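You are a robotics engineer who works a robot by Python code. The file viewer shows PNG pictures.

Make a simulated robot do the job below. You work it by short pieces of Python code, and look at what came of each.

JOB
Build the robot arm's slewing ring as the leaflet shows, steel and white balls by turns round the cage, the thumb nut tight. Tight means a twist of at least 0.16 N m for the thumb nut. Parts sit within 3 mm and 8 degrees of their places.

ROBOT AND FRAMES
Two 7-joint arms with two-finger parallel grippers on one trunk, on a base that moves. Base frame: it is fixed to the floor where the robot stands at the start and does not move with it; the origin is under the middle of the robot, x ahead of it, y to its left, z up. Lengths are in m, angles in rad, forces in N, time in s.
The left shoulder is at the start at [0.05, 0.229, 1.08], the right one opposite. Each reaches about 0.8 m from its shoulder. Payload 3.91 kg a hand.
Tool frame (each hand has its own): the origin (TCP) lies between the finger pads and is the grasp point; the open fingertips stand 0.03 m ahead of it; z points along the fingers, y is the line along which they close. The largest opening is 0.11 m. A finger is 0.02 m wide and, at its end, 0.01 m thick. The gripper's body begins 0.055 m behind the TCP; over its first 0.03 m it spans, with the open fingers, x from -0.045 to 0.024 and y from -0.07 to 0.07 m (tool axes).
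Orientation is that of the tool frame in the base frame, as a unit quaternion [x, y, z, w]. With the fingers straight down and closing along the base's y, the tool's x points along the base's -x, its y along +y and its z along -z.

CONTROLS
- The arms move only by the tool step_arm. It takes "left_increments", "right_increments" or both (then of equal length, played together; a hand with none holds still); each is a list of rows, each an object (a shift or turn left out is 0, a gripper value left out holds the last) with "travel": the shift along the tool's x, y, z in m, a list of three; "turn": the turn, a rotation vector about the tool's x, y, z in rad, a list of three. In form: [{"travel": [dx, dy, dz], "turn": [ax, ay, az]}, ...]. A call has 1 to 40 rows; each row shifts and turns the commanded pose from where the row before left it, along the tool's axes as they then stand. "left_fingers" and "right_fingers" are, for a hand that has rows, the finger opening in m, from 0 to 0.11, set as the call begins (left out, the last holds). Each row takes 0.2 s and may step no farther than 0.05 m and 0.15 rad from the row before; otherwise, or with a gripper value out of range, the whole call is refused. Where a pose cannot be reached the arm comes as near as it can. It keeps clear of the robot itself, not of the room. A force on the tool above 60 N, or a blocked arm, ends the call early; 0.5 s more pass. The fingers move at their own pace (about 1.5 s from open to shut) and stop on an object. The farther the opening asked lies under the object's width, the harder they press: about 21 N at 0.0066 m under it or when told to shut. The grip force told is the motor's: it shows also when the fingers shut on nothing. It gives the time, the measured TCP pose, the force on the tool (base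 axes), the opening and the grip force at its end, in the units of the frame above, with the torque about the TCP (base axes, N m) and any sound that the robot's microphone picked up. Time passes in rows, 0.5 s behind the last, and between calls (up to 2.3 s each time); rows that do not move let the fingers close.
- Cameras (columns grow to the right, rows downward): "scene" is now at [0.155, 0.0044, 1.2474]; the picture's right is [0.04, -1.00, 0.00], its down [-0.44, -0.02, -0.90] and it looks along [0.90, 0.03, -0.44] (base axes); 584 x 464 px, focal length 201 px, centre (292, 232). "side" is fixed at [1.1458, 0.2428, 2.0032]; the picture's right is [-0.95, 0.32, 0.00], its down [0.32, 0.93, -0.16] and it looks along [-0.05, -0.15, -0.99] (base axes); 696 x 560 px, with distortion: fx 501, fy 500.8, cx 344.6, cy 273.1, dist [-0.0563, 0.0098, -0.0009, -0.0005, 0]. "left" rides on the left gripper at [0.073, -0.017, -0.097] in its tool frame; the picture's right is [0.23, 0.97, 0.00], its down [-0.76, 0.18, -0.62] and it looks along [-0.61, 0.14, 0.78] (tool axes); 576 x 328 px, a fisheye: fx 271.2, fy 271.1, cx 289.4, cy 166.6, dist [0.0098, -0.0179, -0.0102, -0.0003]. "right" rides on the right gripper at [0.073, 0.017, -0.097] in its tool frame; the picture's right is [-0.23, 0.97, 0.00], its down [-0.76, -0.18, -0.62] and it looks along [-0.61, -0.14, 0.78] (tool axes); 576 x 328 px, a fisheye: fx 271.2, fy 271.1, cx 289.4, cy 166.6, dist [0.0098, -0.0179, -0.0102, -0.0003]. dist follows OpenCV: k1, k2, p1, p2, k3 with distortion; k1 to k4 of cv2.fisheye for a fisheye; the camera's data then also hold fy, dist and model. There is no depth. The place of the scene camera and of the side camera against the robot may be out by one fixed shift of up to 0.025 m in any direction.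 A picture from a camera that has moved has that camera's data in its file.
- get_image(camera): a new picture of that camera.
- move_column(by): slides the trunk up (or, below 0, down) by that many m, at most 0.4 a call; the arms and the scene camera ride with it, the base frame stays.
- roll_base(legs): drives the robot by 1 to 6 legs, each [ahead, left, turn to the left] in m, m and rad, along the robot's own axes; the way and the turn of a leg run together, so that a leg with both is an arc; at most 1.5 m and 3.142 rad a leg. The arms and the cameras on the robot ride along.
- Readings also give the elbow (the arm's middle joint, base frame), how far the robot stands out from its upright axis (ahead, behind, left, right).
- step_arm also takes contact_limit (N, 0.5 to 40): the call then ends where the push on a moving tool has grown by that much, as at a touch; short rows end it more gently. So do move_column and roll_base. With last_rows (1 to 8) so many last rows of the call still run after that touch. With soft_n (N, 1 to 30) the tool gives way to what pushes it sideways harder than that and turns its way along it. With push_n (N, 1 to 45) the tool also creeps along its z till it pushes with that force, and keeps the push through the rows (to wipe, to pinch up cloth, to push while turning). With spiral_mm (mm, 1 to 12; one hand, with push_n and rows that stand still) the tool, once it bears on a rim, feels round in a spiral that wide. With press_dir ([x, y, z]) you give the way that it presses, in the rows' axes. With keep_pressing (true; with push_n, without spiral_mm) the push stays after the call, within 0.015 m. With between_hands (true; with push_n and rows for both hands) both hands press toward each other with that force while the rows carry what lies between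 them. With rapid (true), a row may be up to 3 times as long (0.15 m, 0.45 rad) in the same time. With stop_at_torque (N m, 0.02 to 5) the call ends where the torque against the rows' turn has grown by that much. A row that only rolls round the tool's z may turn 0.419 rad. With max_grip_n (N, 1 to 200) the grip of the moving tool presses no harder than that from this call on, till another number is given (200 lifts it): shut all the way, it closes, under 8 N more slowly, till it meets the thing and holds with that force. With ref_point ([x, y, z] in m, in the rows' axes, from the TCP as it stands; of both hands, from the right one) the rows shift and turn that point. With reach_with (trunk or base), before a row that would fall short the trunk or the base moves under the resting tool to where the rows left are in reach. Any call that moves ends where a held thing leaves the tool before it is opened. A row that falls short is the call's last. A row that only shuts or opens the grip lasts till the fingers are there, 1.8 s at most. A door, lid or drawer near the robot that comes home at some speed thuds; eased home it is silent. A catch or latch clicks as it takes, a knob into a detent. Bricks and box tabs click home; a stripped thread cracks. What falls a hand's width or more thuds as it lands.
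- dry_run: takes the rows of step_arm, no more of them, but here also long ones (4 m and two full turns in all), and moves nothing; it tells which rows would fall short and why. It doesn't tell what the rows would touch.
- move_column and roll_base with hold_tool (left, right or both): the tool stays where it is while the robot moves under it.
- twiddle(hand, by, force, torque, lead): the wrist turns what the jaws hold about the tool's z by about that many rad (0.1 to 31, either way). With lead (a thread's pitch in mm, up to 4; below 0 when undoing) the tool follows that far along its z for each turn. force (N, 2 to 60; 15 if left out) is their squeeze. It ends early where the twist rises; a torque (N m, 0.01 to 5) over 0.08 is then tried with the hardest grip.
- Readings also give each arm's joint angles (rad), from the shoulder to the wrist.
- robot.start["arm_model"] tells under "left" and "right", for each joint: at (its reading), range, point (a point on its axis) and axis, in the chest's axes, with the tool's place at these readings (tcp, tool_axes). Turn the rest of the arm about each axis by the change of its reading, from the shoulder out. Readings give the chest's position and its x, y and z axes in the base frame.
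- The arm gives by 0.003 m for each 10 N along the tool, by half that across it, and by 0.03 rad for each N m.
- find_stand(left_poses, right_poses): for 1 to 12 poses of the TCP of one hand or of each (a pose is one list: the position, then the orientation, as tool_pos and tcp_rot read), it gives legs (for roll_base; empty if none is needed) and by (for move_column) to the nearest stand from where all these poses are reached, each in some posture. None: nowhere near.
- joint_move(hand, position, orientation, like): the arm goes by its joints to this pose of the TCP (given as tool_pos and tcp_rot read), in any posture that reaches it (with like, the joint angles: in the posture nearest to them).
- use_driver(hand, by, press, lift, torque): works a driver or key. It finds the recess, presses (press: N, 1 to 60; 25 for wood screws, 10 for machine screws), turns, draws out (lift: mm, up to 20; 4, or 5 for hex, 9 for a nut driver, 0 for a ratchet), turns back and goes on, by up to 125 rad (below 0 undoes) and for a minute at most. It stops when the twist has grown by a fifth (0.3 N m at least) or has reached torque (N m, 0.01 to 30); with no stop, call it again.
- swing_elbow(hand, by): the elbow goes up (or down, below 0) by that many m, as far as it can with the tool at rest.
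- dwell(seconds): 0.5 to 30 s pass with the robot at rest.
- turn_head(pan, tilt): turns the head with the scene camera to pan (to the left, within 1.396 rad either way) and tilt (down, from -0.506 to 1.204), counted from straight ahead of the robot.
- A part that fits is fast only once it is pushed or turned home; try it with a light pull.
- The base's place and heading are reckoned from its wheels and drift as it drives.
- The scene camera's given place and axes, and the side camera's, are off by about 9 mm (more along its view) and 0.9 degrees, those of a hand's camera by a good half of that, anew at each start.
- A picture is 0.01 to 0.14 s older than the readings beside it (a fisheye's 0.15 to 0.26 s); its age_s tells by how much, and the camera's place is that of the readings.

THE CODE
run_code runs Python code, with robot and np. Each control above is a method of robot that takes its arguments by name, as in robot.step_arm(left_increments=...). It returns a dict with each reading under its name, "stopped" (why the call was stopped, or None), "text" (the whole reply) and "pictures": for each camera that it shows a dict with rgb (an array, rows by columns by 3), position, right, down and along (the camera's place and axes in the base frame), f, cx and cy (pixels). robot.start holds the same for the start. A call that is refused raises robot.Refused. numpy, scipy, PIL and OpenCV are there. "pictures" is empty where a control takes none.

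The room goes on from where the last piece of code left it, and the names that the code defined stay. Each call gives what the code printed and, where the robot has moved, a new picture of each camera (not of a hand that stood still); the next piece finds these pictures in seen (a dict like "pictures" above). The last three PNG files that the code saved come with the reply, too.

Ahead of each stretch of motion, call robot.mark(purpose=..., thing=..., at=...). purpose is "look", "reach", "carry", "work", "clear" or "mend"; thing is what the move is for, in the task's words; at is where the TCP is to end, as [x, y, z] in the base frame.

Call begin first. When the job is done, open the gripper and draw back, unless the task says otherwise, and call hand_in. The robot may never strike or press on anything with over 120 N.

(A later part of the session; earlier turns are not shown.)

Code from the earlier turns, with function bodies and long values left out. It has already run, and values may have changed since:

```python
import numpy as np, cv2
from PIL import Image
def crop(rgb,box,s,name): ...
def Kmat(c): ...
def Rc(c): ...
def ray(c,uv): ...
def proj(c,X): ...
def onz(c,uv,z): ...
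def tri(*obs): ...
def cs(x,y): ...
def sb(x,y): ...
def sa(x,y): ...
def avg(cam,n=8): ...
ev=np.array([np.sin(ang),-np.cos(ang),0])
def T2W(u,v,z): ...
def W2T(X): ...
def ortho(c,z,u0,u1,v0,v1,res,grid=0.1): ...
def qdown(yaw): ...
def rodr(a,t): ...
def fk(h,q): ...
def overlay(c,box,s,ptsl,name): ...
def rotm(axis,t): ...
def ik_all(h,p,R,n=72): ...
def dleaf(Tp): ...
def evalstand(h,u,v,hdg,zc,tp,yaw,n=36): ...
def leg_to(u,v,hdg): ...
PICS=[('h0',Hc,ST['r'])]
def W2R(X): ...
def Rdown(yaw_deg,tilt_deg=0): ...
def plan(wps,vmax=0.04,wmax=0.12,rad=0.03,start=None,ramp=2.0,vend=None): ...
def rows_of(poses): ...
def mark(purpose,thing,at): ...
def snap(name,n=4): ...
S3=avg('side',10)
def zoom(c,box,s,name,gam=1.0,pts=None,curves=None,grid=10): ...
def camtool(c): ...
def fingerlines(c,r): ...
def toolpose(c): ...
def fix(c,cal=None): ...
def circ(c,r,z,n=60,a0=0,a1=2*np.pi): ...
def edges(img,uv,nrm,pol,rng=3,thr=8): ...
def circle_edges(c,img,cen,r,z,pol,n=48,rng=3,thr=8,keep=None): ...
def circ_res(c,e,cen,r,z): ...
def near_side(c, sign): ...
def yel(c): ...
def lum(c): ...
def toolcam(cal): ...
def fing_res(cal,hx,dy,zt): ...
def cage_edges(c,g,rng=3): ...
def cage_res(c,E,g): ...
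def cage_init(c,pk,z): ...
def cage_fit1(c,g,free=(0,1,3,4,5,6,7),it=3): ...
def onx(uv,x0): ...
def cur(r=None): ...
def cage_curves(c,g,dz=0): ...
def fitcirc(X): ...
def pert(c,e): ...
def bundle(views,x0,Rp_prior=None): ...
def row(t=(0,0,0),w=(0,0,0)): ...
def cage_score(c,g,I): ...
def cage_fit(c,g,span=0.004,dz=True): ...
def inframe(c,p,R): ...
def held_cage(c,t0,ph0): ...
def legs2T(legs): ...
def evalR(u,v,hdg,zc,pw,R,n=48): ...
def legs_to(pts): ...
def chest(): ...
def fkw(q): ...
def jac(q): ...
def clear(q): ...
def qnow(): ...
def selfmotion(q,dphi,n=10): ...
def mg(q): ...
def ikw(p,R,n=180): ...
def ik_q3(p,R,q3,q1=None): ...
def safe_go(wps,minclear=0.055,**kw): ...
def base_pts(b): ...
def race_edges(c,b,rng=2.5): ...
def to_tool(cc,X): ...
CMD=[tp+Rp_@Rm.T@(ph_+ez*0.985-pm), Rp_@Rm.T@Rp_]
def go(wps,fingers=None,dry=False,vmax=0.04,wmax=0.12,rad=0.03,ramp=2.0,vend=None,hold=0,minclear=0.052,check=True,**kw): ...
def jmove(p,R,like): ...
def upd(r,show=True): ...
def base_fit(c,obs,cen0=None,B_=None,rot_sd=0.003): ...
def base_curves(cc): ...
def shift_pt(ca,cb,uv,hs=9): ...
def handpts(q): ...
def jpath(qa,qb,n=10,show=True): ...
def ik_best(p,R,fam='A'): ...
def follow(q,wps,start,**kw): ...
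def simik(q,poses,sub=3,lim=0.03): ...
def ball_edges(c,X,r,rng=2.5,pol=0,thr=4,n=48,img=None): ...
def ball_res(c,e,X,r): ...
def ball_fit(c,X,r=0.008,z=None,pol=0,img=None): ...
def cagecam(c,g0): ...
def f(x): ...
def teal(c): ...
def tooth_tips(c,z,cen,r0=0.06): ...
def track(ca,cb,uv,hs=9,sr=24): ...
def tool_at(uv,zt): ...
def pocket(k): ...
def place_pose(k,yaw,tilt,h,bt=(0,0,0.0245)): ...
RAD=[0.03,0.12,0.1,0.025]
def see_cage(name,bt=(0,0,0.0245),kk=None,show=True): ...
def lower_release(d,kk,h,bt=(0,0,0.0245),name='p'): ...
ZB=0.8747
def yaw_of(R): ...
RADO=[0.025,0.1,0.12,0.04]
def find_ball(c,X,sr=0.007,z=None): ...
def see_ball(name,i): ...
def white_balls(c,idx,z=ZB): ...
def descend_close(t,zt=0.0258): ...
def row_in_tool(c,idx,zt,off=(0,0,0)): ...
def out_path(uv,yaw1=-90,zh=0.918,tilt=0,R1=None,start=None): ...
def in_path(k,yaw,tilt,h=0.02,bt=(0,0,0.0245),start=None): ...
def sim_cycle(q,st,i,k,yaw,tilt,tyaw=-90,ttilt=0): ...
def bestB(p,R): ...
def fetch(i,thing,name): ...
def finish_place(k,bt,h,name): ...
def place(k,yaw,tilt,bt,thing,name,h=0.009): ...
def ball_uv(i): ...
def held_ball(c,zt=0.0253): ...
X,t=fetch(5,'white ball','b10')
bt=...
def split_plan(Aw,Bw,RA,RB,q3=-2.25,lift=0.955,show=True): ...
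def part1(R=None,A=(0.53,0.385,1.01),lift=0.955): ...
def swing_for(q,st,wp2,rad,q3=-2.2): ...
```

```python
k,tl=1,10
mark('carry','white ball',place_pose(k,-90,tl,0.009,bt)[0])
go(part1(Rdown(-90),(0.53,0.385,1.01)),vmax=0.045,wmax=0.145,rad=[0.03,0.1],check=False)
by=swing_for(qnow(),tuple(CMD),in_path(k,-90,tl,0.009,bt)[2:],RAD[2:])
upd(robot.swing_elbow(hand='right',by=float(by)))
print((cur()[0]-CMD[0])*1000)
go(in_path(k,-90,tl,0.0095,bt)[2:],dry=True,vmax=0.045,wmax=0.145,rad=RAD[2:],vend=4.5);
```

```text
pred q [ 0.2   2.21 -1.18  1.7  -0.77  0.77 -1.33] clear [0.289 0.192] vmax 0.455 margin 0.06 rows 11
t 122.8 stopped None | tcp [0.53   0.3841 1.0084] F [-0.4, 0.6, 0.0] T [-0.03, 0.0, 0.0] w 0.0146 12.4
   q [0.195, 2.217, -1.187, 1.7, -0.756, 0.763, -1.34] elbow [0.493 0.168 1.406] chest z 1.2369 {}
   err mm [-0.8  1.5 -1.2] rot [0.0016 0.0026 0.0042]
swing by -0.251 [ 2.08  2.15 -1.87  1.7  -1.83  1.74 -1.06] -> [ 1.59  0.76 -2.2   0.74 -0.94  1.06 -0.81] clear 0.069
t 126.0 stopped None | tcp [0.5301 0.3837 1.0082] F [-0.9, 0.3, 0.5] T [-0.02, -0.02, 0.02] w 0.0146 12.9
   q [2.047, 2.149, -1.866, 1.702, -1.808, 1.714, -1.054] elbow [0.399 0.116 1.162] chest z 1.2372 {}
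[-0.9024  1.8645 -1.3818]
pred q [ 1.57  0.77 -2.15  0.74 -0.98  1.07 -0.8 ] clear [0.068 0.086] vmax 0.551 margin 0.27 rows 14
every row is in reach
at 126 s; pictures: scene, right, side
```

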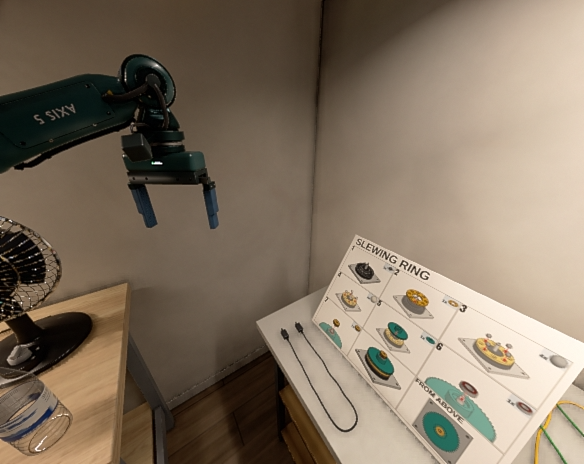

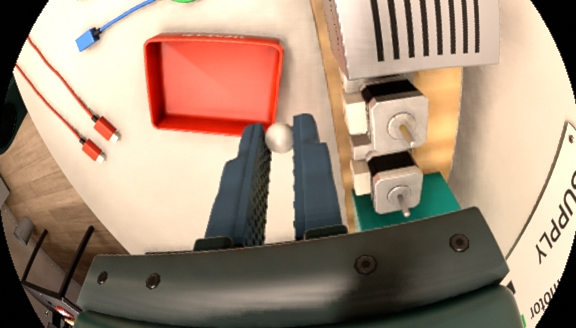

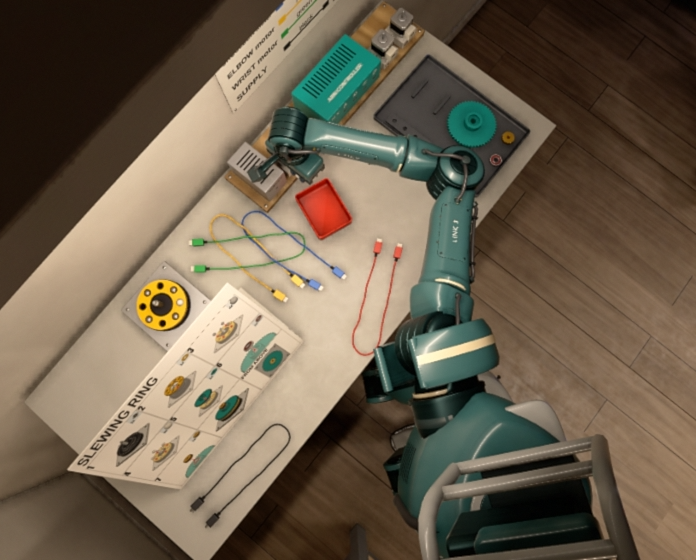

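```python
def place2(k,yaw,tilt,bt,name,h=0.0095):
    go(in_path(k,yaw,tilt,h,bt)[2:],vmax=0.045,wmax=0.145,rad=RAD[2:],vend=4.5,hold=2,minclear=0.058)
    return finish_place(k,bt,h,name)
place2(1,-90,10,bt,'p6'); print(clear(qnow()))
```

```text
pred q [ 1.57  0.77 -2.15  0.74 -0.98  1.07 -0.8 ] clear [0.068 0.086] vmax 0.551 margin 0.27 rows 16
t 129.2 stopped None | tcp [0.9622 0.4789 0.9355] F [0.4, -0.6, 0.5] T [0.0, 0.01, 0.02] w 0.0146 12.4
   q [1.538, 0.805, -2.025, 0.766, -1.103, 1.101, -0.768] elbow [0.728 0.281 1.22 ] chest z 1.2329 {'right_mean force': [0.37, -0.23, 0.23]}
   err mm [-1.3  0.3 -1.6] rot [-0.0005  0.0015  0.0035]
cage [0.9371 0.4526 0.9012] phase 1.3 res 0.34 n 106 pocket-ball (u,v,z) mm [ 0.1  1.5 -9.2]
t 129.8 stopped None | tcp [0.9622 0.4789 0.9357] F [0.6, -0.3, 0.8] T [-0.02, -0.03, -0.03] w 0.0215 0.1
   q [1.538, 0.805, -2.025, 0.766, -1.103, 1.101, -0.768] elbow [0.728 0.281 1.22 ] chest z 1.2329 {'right_mean force': [0.07, -0.1, 0.31]}
(np.float64(0.06353946949603649), np.float64(0.13429974781790402), np.float64(0.5496628872725785))
at 130 s; pictures: scene, right, side, a.png
```

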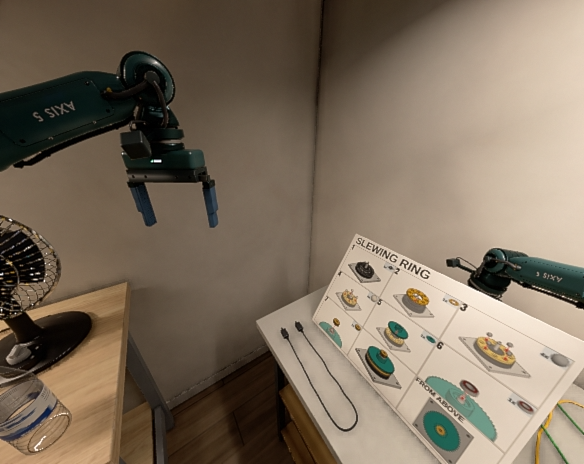

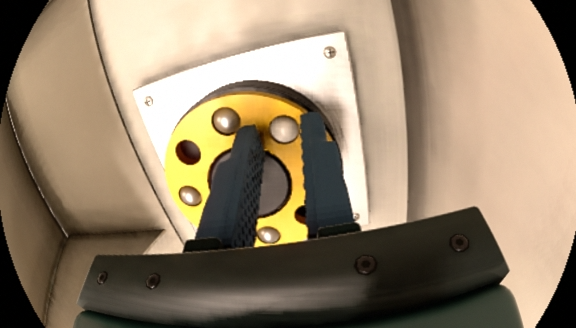

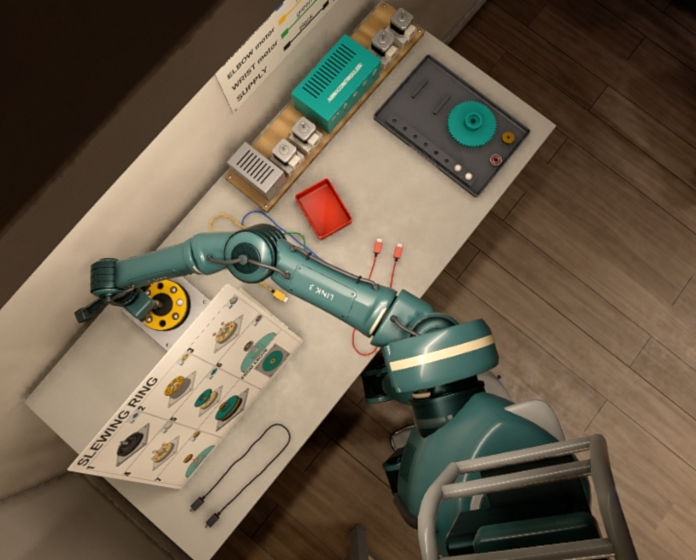

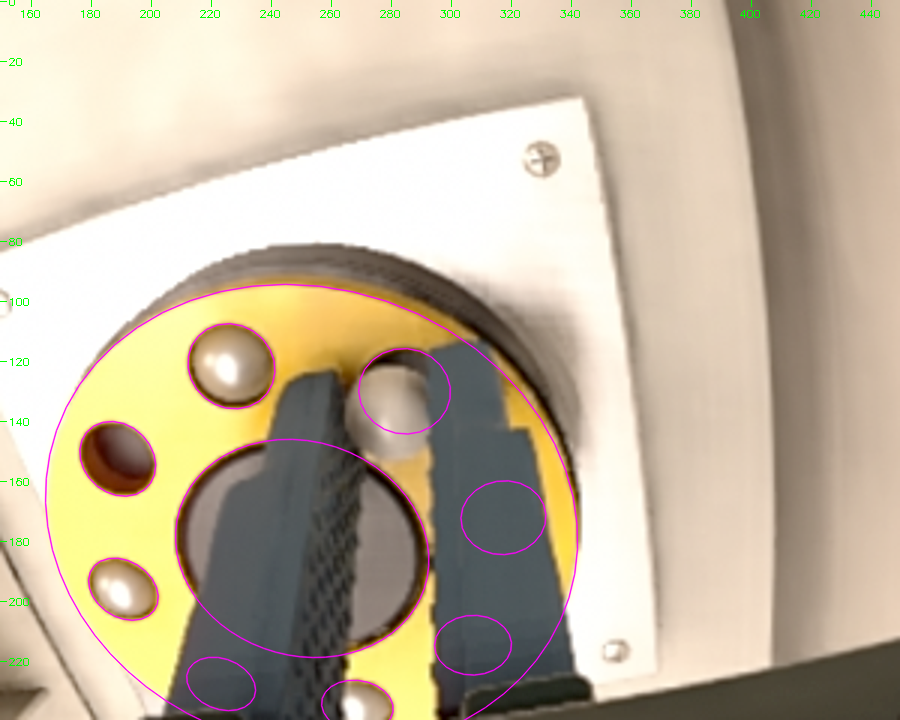

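```python
def ball_uv(i): return (0.254,0.3304-0.0323*i)
qs=go(out_path(ball_uv(6)),dry=True,vmax=0.045,wmax=0.145,rad=RADO,vend=3.5,hold=2)
print(qs[-12::2].round(2))
X,t=fetch(6,'white ball','b11')
if abs(t[0])<0.004 and abs(t[1])<0.0032:
    descend_close([t[0]*0.3,t[1]*0.8,t[2]-0.0005]); bt=held_ball(PICS[-1][1])
```

```text
pred q [ 0.99  2.49 -2.4   1.57 -0.64  0.57 -2.3 ] clear [0.073 0.079] vmax 0.551 margin 0.03 rows 25
every row is in reach
[[ 2.01  2.15 -1.85  1.75 -1.79  1.7  -1.  ]
 [ 1.95  2.37 -1.75  1.8  -1.81  1.72 -1.19]
 [ 1.41  2.53 -1.75  1.83 -1.51  1.27 -1.35]
 [ 0.84  2.53 -1.99  1.8  -0.94  0.71 -1.79]
 [ 0.82  2.54 -2.23  1.69 -0.61  0.62 -2.24]
 [ 0.97  2.51 -2.38  1.59 -0.64  0.58 -2.3 ]]
pred q [ 0.99  2.49 -2.4   1.57 -0.64  0.57 -2.3 ] clear [0.073 0.079] vmax 0.551 margin 0.03 rows 25
t 135.3 stopped None | tcp [0.2559 0.1382 0.9134] F [-0.7, -0.6, 0.3] T [0.03, -0.01, -0.04] w 0.0215 0.1
   q [1.012, 2.47, -2.419, 1.566, -0.641, 0.552, -2.295] elbow [0.38  0.018 1.35 ] chest z 1.2397 {'right_mean force': [-0.03, 0.36, -0.1]}
   err mm [ 3.3 -1.3 -3.4] rot [-0.0004  0.0015  0.0023]
ball [0.2524 0.137  0.8747] score 0.2 in tool [-0.0036 -0.0024  0.0399] cmd [0.254  0.1366 0.918 ] fk [0.257 0.138 0.914]
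pred q [ 1.05  2.46 -2.45  1.54 -0.65  0.55 -2.31] clear [0.366 0.454] vmax 0.206 margin 0.09 rows 5
t 136.6 stopped None | tcp [0.2535 0.1347 0.9028] F [1.1, -0.9, 0.7] T [-0.03, -0.03, -0.01] w 0.0215 0.0
   q [1.051, 2.461, -2.454, 1.545, -0.649, 0.539, -2.302] elbow [0.373 0.02  1.34 ] chest z 1.2397 {}
   err mm [ 1.6 -1.1 -0.9] rot [0.     0.0022 0.0039]
t 137.6 stopped None | tcp [0.2534 0.1345 0.9028] F [0.2, -0.5, -0.4] T [0.03, -0.01, -0.02] w 0.0148 10.8
   q [1.052, 2.463, -2.454, 1.545, -0.649, 0.539, -2.302] elbow [0.373 0.02  1.34 ] chest z 1.2397 {'right_mean force': [0.45, -0.12, 0.49]}
held at [0.0015 0.0002 0.0253] 0.008
at 138 s; pictures: scene, right, side, a.png, b.png
```

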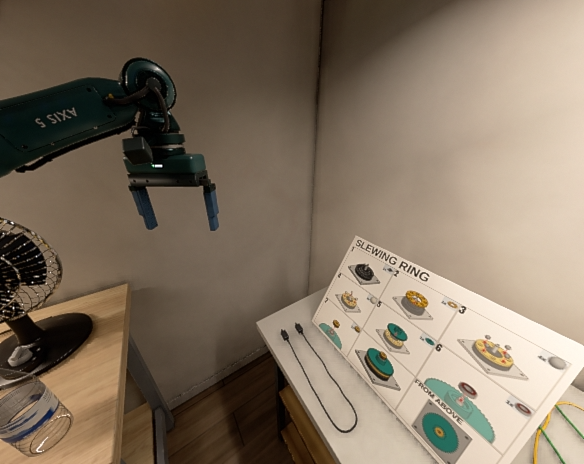

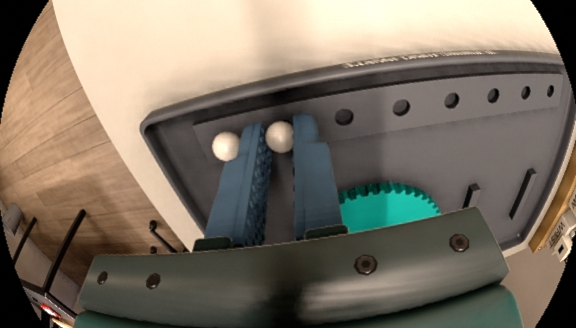

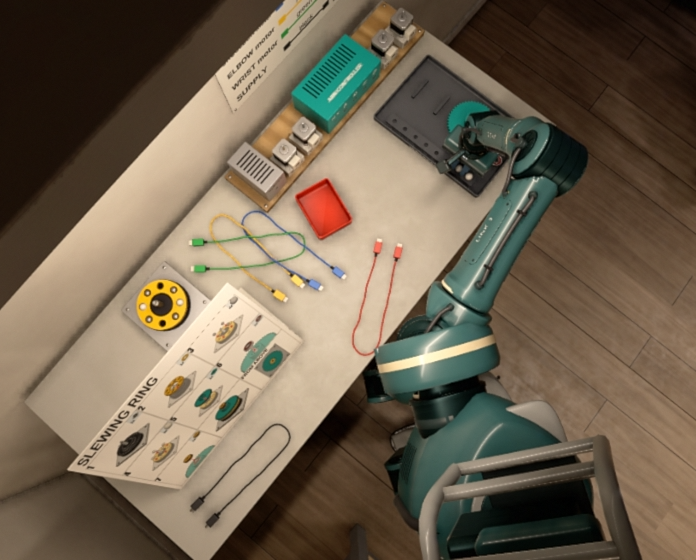

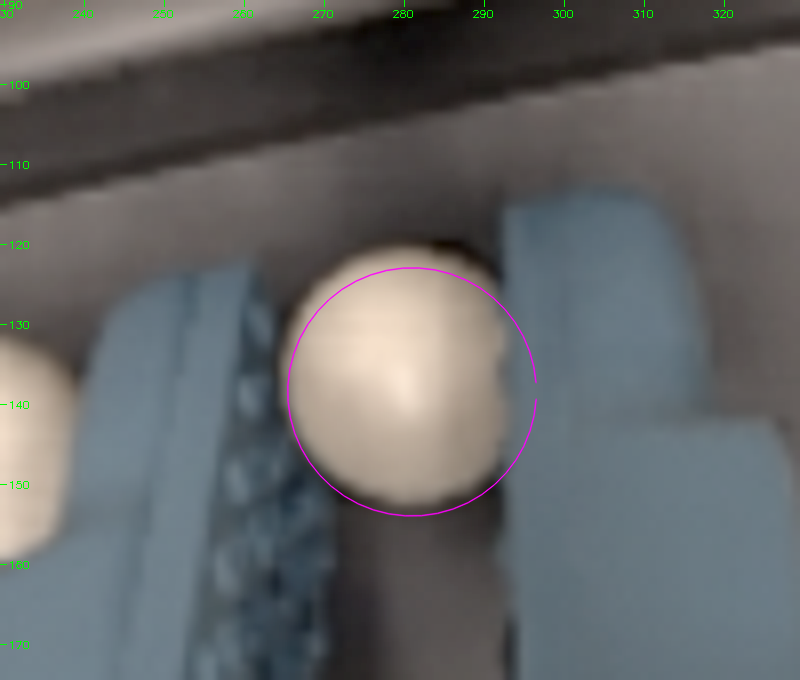

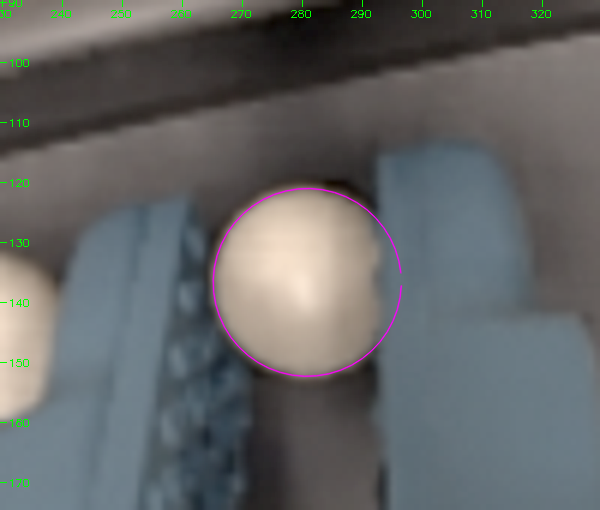

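```python
hs=[p for p in PICS if p[0]=='held']; ca_,cb_=hs[-2][1],hs[-1][1]
for c in (ca_,cb_):
    u1=track(ca_,c,(344,118),12,6)[0]; u2=track(ca_,c,(452,101),10,6)[0]; print(u1,u2,np.linalg.norm(tool_at(u1,0.031)-tool_at(u2,0.031)))
bt=(0.0012,0,0.026)
def carry_swing(k,tl,bt,thing,q3=-2.25):
    mark('carry',thing,place_pose(k,-90,tl,0.009,bt)[0])
    r=go(part1(Rdown(-90),(0.53,0.385,1.01)),vmax=0.045,wmax=0.145,rad=[0.03,0.1],check=False)
    assert r['right_grip_width']>0.013
    by=swing_for(qnow(),tuple(CMD),in_path(k,-90,tl,0.009,bt)[2:],RAD[2:],q3)
    upd(robot.swing_elbow(hand='right',by=float(by)))
carry_swing(7,5,bt,'white ball')
place2(7,-90,5,bt,'p7',h=0.009); print(clear(qnow()))
```

```text
(344.0, 118.0) (452.0, 101.0) 0.06315157824540818
(344.75, 117.0) (451.25, 99.75) 0.06211182223568785
pred q [ 0.05  2.24 -1.16  1.69 -0.59  0.7  -1.45] clear [0.289 0.192] vmax 0.455 margin 0.04 rows 12
t 140.4 stopped None | tcp [0.5297 0.3858 1.0065] F [0.8, 0.4, -0.3] T [0.02, -0.04, 0.0] w 0.0148 10.6
   q [-0.007, 2.25, -1.147, 1.686, -0.524, 0.677, -1.496] elbow [0.524 0.187 1.42 ] chest z 1.2397 {}
   err mm [ 1.1 -1.5 -2.2] rot [0.0015 0.0027 0.0023]
swing by -0.245 [ 1.98  2.13 -1.86  1.69 -1.78  1.66 -1.05] -> [ 1.65  0.86 -2.15  1.1  -1.22  1.06 -0.49] clear 0.068
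t 143.7 stopped None | tcp [0.5302 0.3862 1.0082] F [0.3, -0.2, 0.4] T [0.0, 0.01, -0.06] w 0.0148 10.4
   q [2.0, 2.135, -1.866, 1.688, -1.785, 1.67, -1.049] elbow [0.398 0.116 1.174] chest z 1.2409 {}
pred q [ 1.66  0.85 -2.16  1.1  -1.21  1.06 -0.48] clear [0.07  0.057] vmax 0.497 margin 0.33 rows 16
t 146.9 stopped None | tcp [0.9654 0.4225 0.9367] F [-0.3, 0.7, -0.5] T [-0.01, 0.02, 0.01] w 0.0148 10.5
   q [1.609, 0.866, -2.075, 1.089, -1.269, 1.087, -0.478] elbow [0.706 0.279 1.238] chest z 1.2424 {'right_mean force': [0.15, -0.41, -0.26]}
   err mm [ 0.6 -0.5  0.2] rot [0.0004 0.0017 0.0014]
cage [0.9366 0.4528 0.9022] phase 1.5 res 0.31 n 141 pocket-ball (u,v,z) mm [-1.7 -0.1 -9.5]
t 147.5 stopped None | tcp [0.9655 0.4224 0.9367] F [0.0, -0.3, 0.3] T [0.0, 0.01, 0.0] w 0.0218 0.0
   q [1.609, 0.866, -2.075, 1.089, -1.269, 1.087, -0.478] elbow [0.706 0.279 1.238] chest z 1.2424 {'right_mean force': [-0.09, 0.0, -0.46]}
(np.float64(0.06694742382407765), np.float64(0.08304129056810006), np.float64(0.49209280517427))
at 148 s; pictures: scene, right, side, a.png
```

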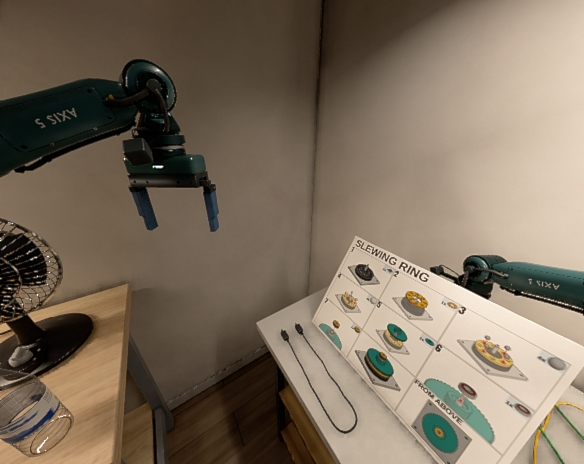

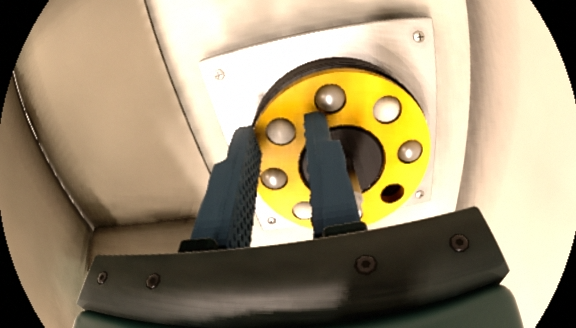

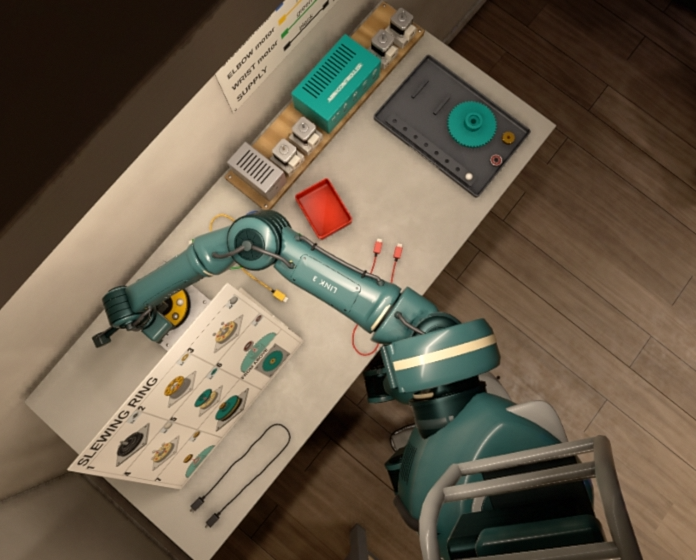

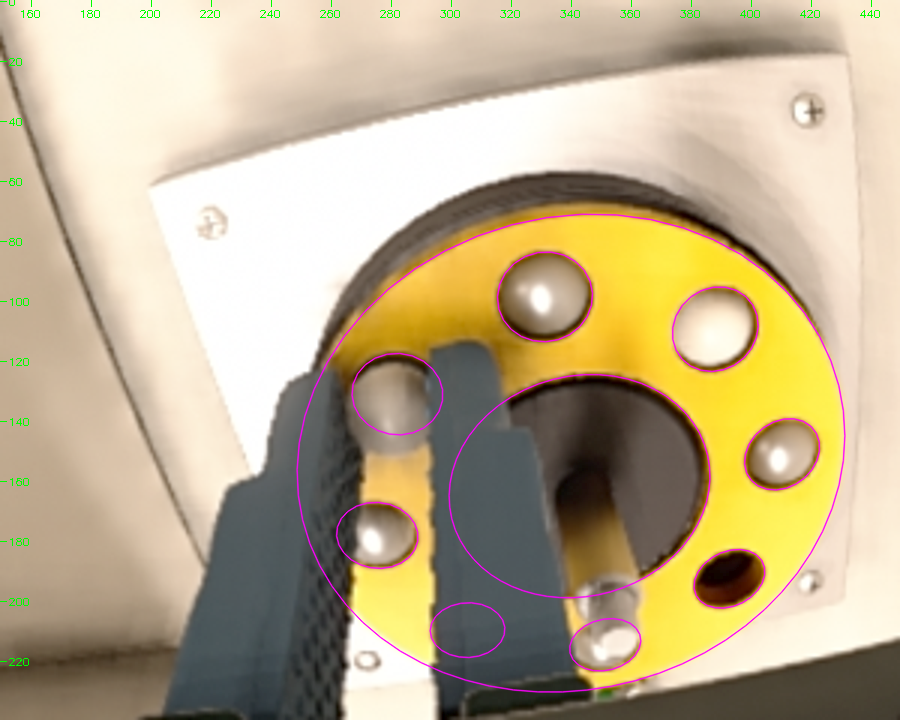

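```python
def ball_uv(i): return (0.2535,0.3304-0.0324*i)
R1=Rdown(-100,-4); uv=ball_uv(7); pt_=W2T(T2W(*uv,ZB)-R1[:,2]*0.046)
wp=out_path(pt_[:2],-100,pt_[2],-4); wp[3]=(T2W(pt_[0]+0.003,pt_[1]+0.012,0.955),R1)
qs=go(wp,dry=True,vmax=0.04,wmax=0.145,rad=RADO,vend=4.5,hold=2); print(qs[-9::2].round(2))
mark('reach','white ball',T2W(*uv,0.9))
go(wp,vmax=0.04,wmax=0.145,rad=RADO,vend=4.5,hold=2,check=False)
X,t=see_ball('b12',7)
```

```text
pred q [ 0.96  2.52 -2.46  1.68 -0.74  0.43 -2.06] clear [0.074 0.056] vmax 0.497 margin 0.03 rows 28
every row is in reach
[[ 1.25  2.53 -1.82  1.87 -1.46  1.09 -1.2 ]
 [ 0.87  2.53 -2.03  1.86 -1.09  0.66 -1.51]
 [ 0.81  2.54 -2.24  1.78 -0.81  0.51 -1.88]
 [ 0.9   2.54 -2.4   1.7  -0.73  0.47 -2.05]
 [ 0.96  2.52 -2.46  1.68 -0.74  0.43 -2.06]]
pred q [ 0.96  2.52 -2.46  1.68 -0.74  0.43 -2.06] clear [0.074 0.056] vmax 0.497 margin 0.03 rows 28
t 153.5 stopped None | tcp [0.258  0.1037 0.9208] F [-0.2, -0.3, 0.5] T [-0.01, 0.0, -0.05] w 0.0218 0.1
   q [0.944, 2.522, -2.452, 1.688, -0.728, 0.435, -2.065] elbow [0.384 0.008 1.371] chest z 1.2394 {'right_mean force': [-0.37, -0.09, 0.08]}
   err mm [0.3 0.4 0.9] rot [0.0018 0.0015 0.0041]
ball [0.253  0.1041 0.8747] score 0.2 in tool [-0.0008  0.0009  0.047 ] cmd [0.2567 0.1042 0.9206] fk [0.2575 0.1037 0.9211]
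at 154 s; pictures: scene, right, side, a.png
```

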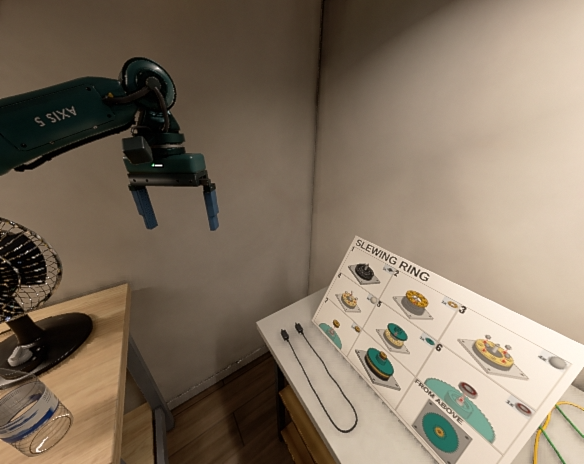

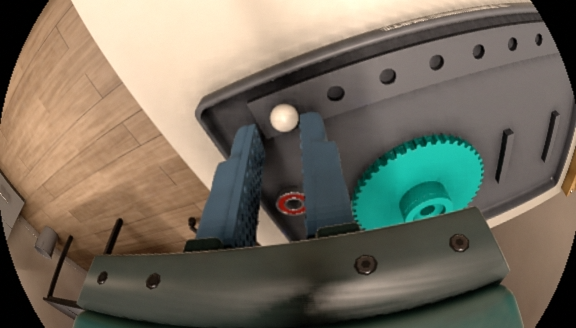

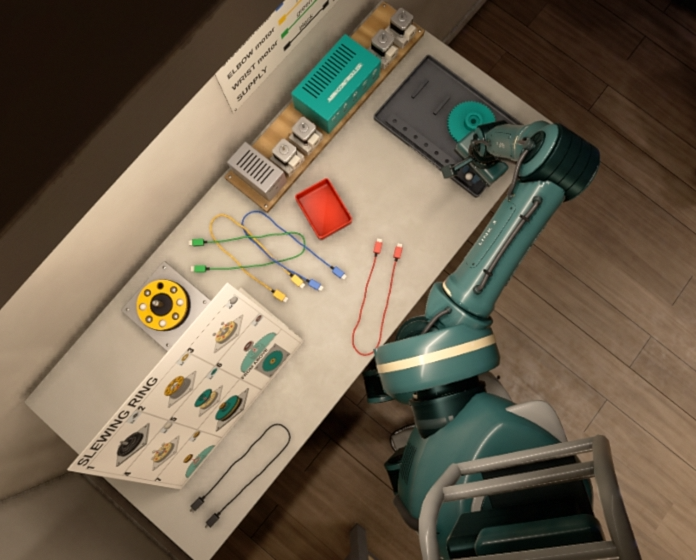

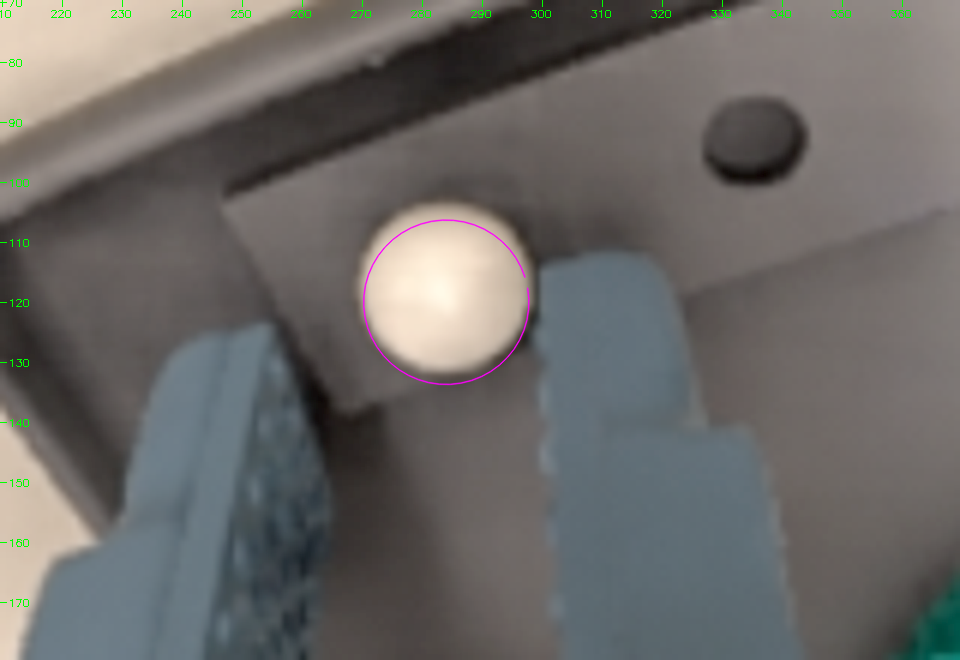

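```python
r=descend_close([0.0005,0.001,0.0463]); bt=held_ball(PICS[-1][1],0.0258)
assert r['right_grip_width']>0.013
def part1(R=None,A=(0.53,0.385,1.01),lift=0.945):
    p0=CMD[0]; v0=W2T(p0)[1]
    return [(np.r_[p0[:2],lift-0.015]+0.003*ev,None),(T2W(0.33,0.5*(v0+0.39),0.99),R),(T2W(*A),R)]
carry_swing(3,3,bt,'white ball',-2.1)
place2(3,-90,3,bt,'p8',h=0.009); print(clear(qnow()))
```

```text
pred q [ 1.    2.48 -2.5   1.65 -0.73  0.41 -2.06] clear [0.365 0.453] vmax 0.179 margin 0.05 rows 6
t 154.9 stopped None | tcp [0.2549 0.1054 0.8994] F [-0.7, 0.8, 1.8] T [-0.03, 0.04, 0.0] w 0.0217 0.1
   q [1.005, 2.48, -2.505, 1.646, -0.737, 0.408, -2.056] elbow [0.379 0.015 1.355] chest z 1.2394 {}
   err mm [ 0.3  0.2 -0.6] rot [0.0015 0.0014 0.0033]
t 155.9 stopped None | tcp [0.2563 0.1048 0.8997] F [-0.5, -0.4, 2.5] T [-0.01, 0.0, 0.01] w 0.0146 11.9
   q [1.004, 2.48, -2.503, 1.649, -0.737, 0.403, -2.053] elbow [0.379 0.015 1.355] chest z 1.2394 {'right_mean force': [-0.37, 0.35, 2.67]}
held at [-0.0001 -0.0004  0.0259] 0.0081
pred q [ 0.16  2.22 -1.18  1.69 -0.72  0.74 -1.36] clear [0.289 0.192] vmax 0.455 margin 0.05 rows 12
t 158.8 stopped None | tcp [0.5285 0.3846 1.0114] F [-1.3, 0.4, -0.1] T [0.0, 0.0, -0.01] w 0.0145 12.1
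   q [0.161, 2.222, -1.185, 1.696, -0.717, 0.74, -1.365] elbow [0.494 0.172 1.415] chest z 1.2401 {}
   err mm [-2.3 -1.   1.8] rot [-0.0017 -0.0008  0.0029]
swing by -0.23 [ 1.94  2.13 -1.83  1.7  -1.76  1.64 -1.04] -> [ 1.59  0.89 -2.11  0.87 -1.17  1.15 -0.74] clear 0.082
t 161.8 stopped None | tcp [0.5282 0.3847 1.0114] F [0.2, 0.8, 0.3] T [0.0, 0.01, 0.03] w 0.0145 12.2
   q [1.934, 2.133, -1.827, 1.696, -1.754, 1.648, -1.042] elbow [0.393 0.116 1.185] chest z 1.2395 {}
pred q [ 1.58  0.89 -2.09  0.87 -1.18  1.15 -0.73] clear [0.082 0.086] vmax 0.552 margin 0.37 rows 15
t 164.9 stopped None | tcp [0.9085 0.4835 0.9354] F [0.2, -0.2, -0.1] T [-0.02, 0.02, 0.01] w 0.0145 12.3
   q [1.529, 0.894, -2.016, 0.852, -1.23, 1.157, -0.728] elbow [0.698 0.284 1.228] chest z 1.2469 {'right_mean force': [0.11, -0.21, -0.05]}
   err mm [ 2.1 -0.5 -1. ] rot [-0.0059 -0.0012  0.0004]
cage [0.9386 0.452  0.9021] phase 1.5 res 0.29 n 157 pocket-ball (u,v,z) mm [-0.7 -1.5 -8.4]
t 165.5 stopped None | tcp [0.9082 0.4837 0.9356] F [0.6, -0.1, 0.8] T [0.02, 0.05, -0.02] w 0.0213 0.0
   q [1.525, 0.894, -2.011, 0.843, -1.222, 1.161, -0.738] elbow [0.699 0.283 1.229] chest z 1.2469 {'right_mean force': [-0.18, -0.02, -0.42]}
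(np.float64(0.08084311465991663), np.float64(0.13834011334290097), np.float64(0.5541439975591853))
at 166 s; pictures: scene, right, side, b.png, a.png
```

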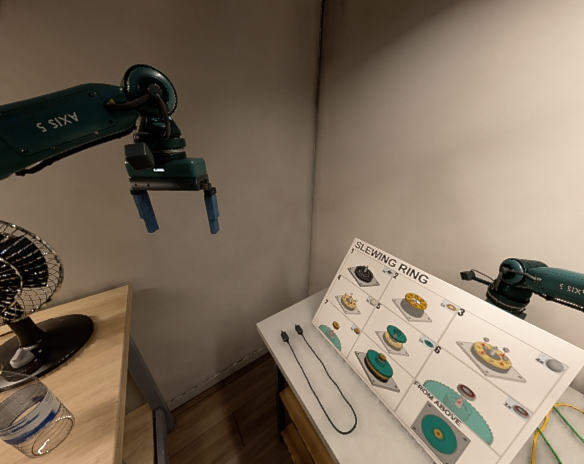

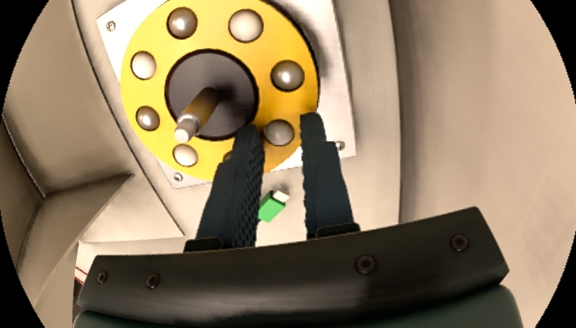

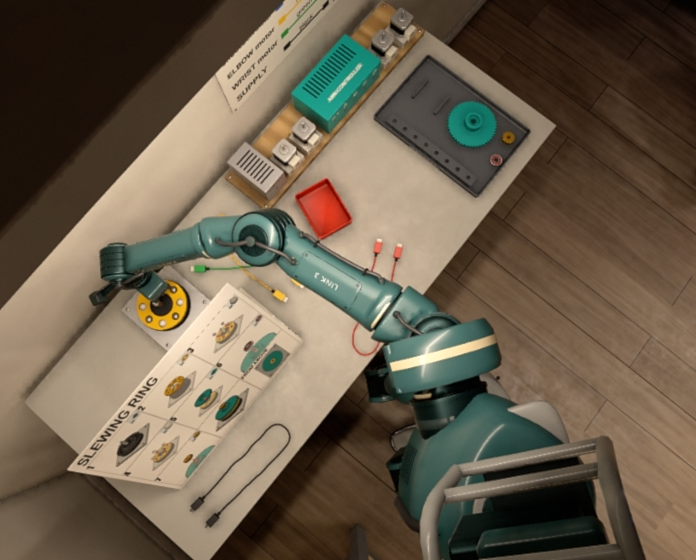

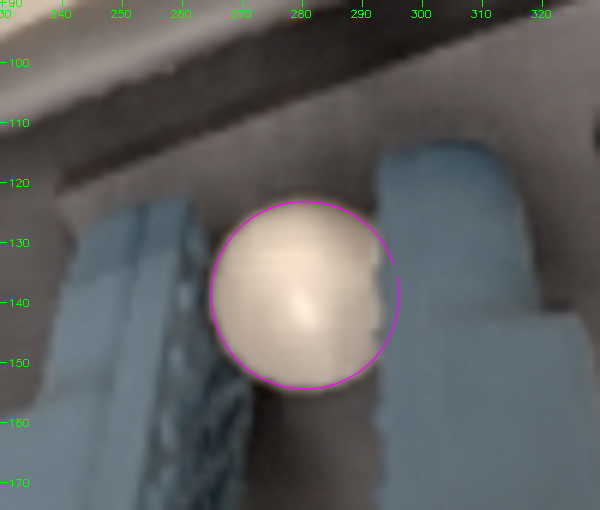

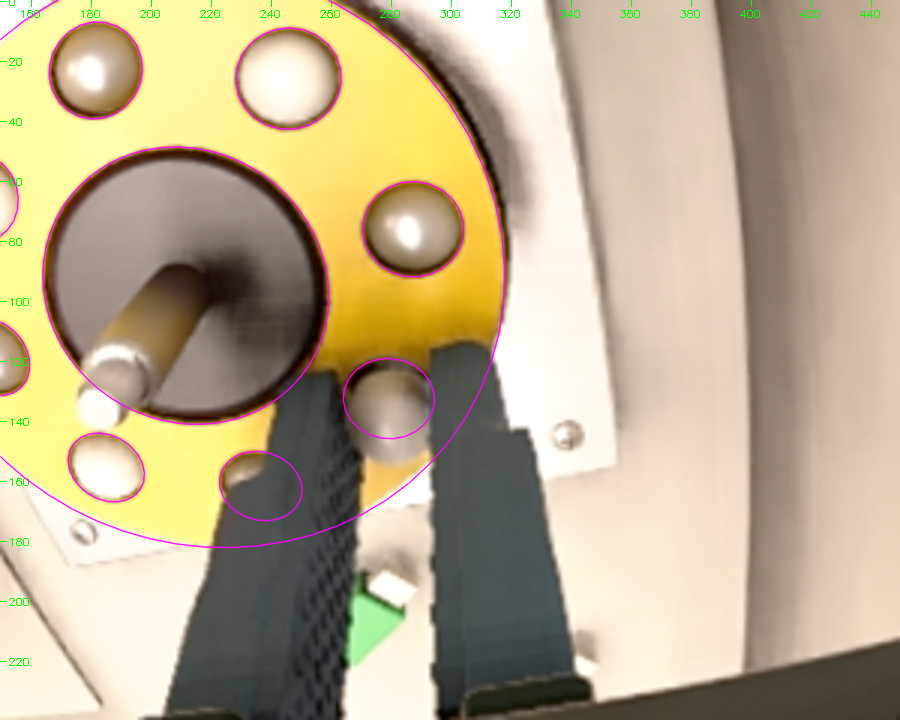

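```python
h17=snap('h17',6); zoom(h17,(100,0,340,200),5,'a.png',0.7)
b12=[p for p in PICS if p[0]=='b12'][0][1]; c12=fix(b12); zoom(b12,(265,125,495,235),5,'b.png',0.7)
S4=avg('side',8); zoom(S4,(440,92,525,175),12,'c.png',0.8)
# side frame -> arm frame from the ball row and the base
src=np.array([W2T(onz(S3,sb(225,447),0.887))[:2],W2T(onz(S3,sb(592,731),0.887))[:2]]); dst=np.array([(0.2536,0.3304),(0.2535,0.1040)]); print(src)
za=src[:,0]+1j*src[:,1]; zb=dst[:,0]+1j*dst[:,1]; m=(zb[1]-zb[0])/(za[1]-za[0]); print(abs(m),np.degrees(np.angle(m)))
def s2a(uv,z): t=W2T(onz(S3,uv,z+0.012)); w=zb[0]+m*(t[0]+1j*t[1]-za[0]); return np.array([w.real,w.imag])
print('gear',s2a(sb(610,470),0.876),'bearing',s2a(sb(730,649),0.875),'nut',s2a(sb(791,537),0.877))
print('bearing by hand cam',W2T(onz(c12,(292.5,203.5),0.875)),'gear hub',W2T(onz(c12,(427.5,211),0.893)))
```

```text
[[0.2491 0.312 ]
 [0.2516 0.0904]]
1.0216813197301522 -0.6620474733237974
gear [0.1413 0.1787] bearing [0.1769 0.0781] nut [0.112  0.0898]
bearing by hand cam [0.1819 0.0804 0.875 ] gear hub [0.1483 0.179  0.893 ]
at 166 s; pictures: a.png, b.png, c.png
```

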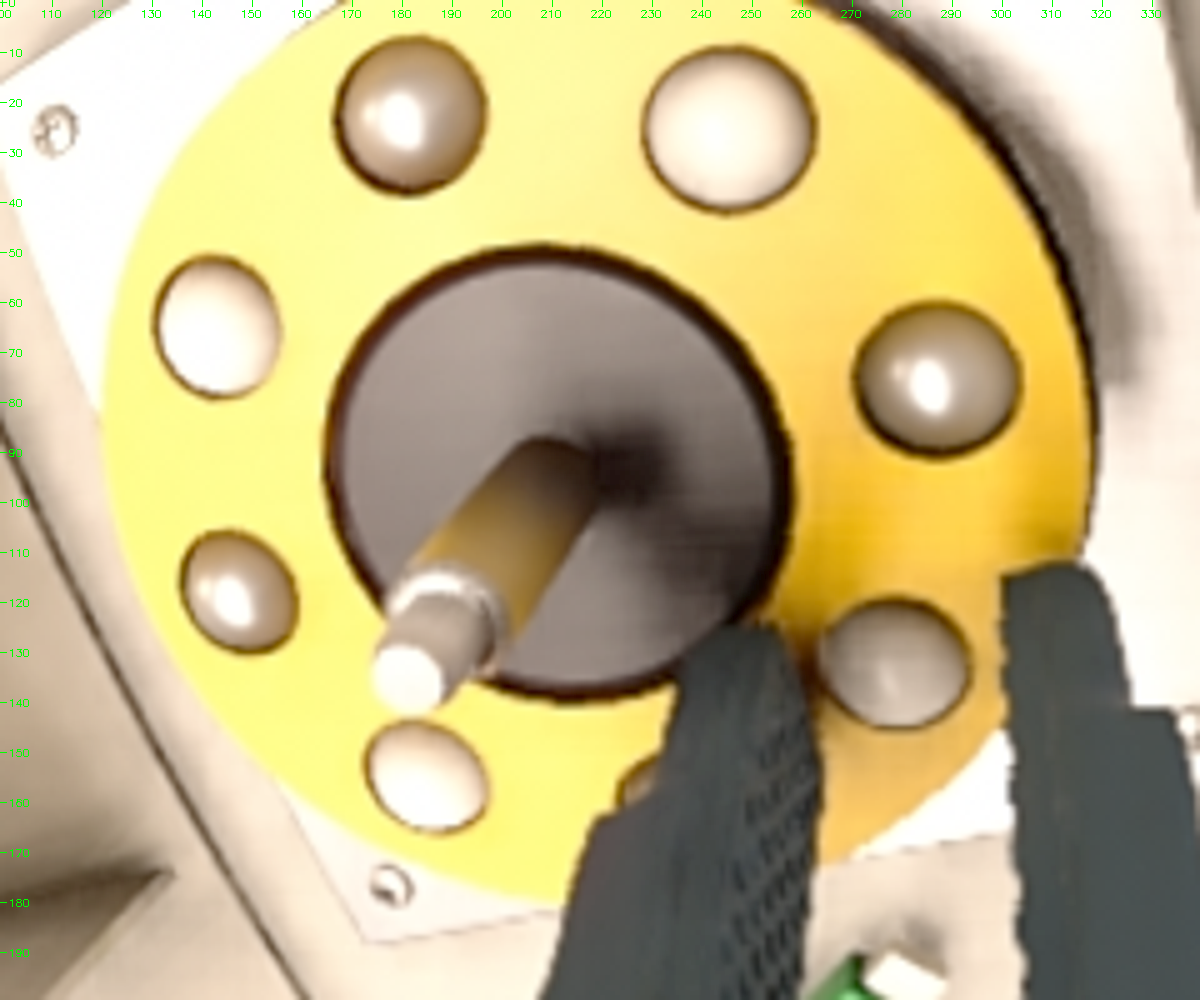

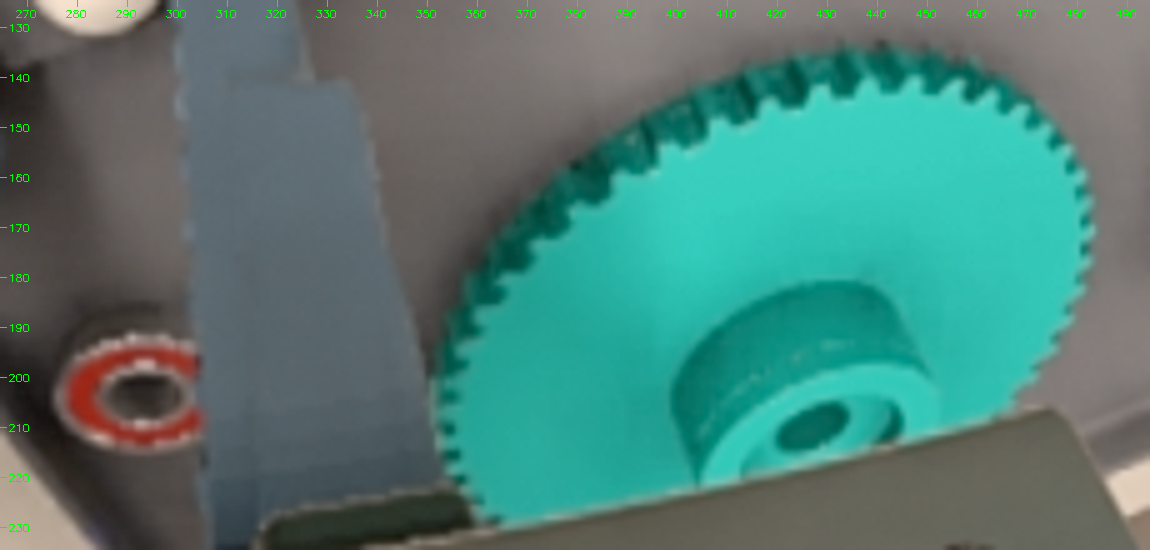

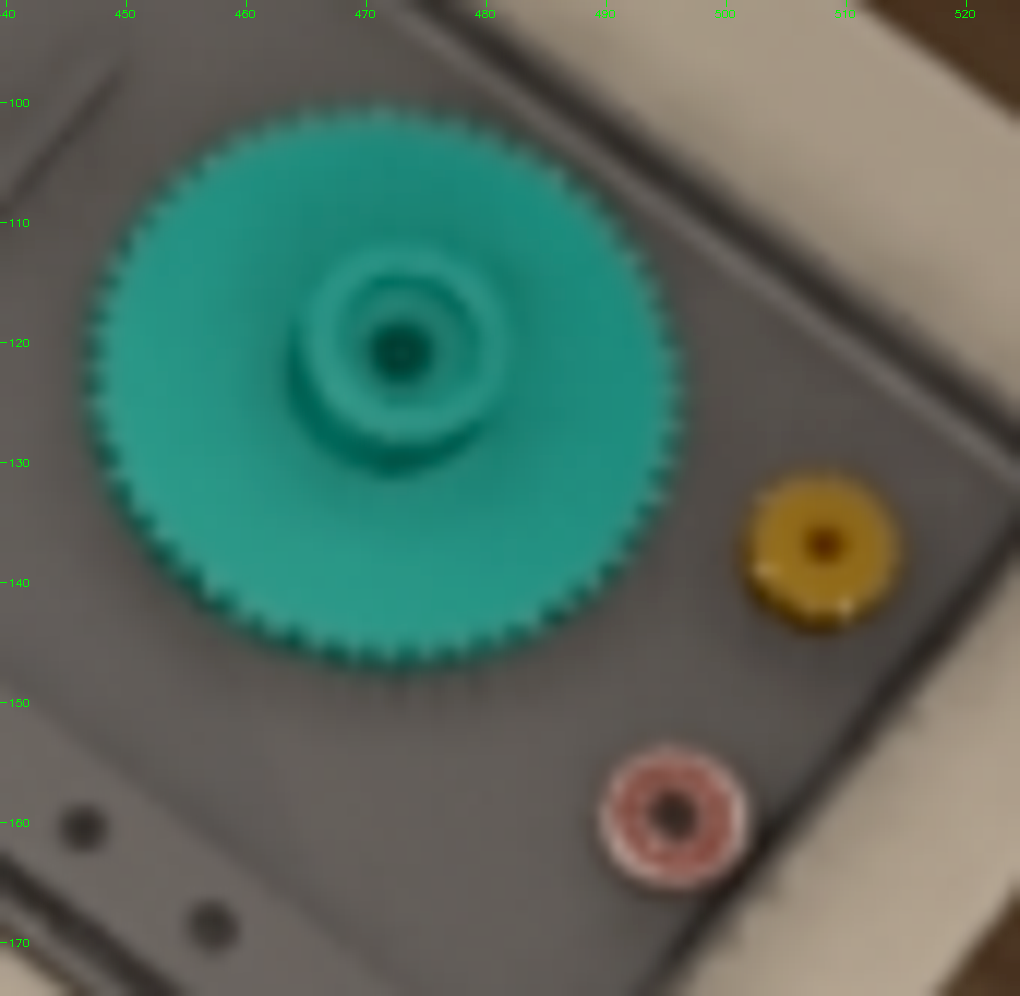

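```python
S5=avg('side',4); Image.fromarray(S5['rgb']).resize((1392,1120),Image.BICUBIC).save('s5.png')
sc=avg('scene',3); Image.fromarray(sc['rgb']).resize((1168,928),Image.BICUBIC).save('sc.png')
Image.fromarray(b12['rgb']).resize((1152,656),Image.BICUBIC).save('b12.png')
```

```text
at 166 s; pictures: s5.png, sc.png, b12.png
```

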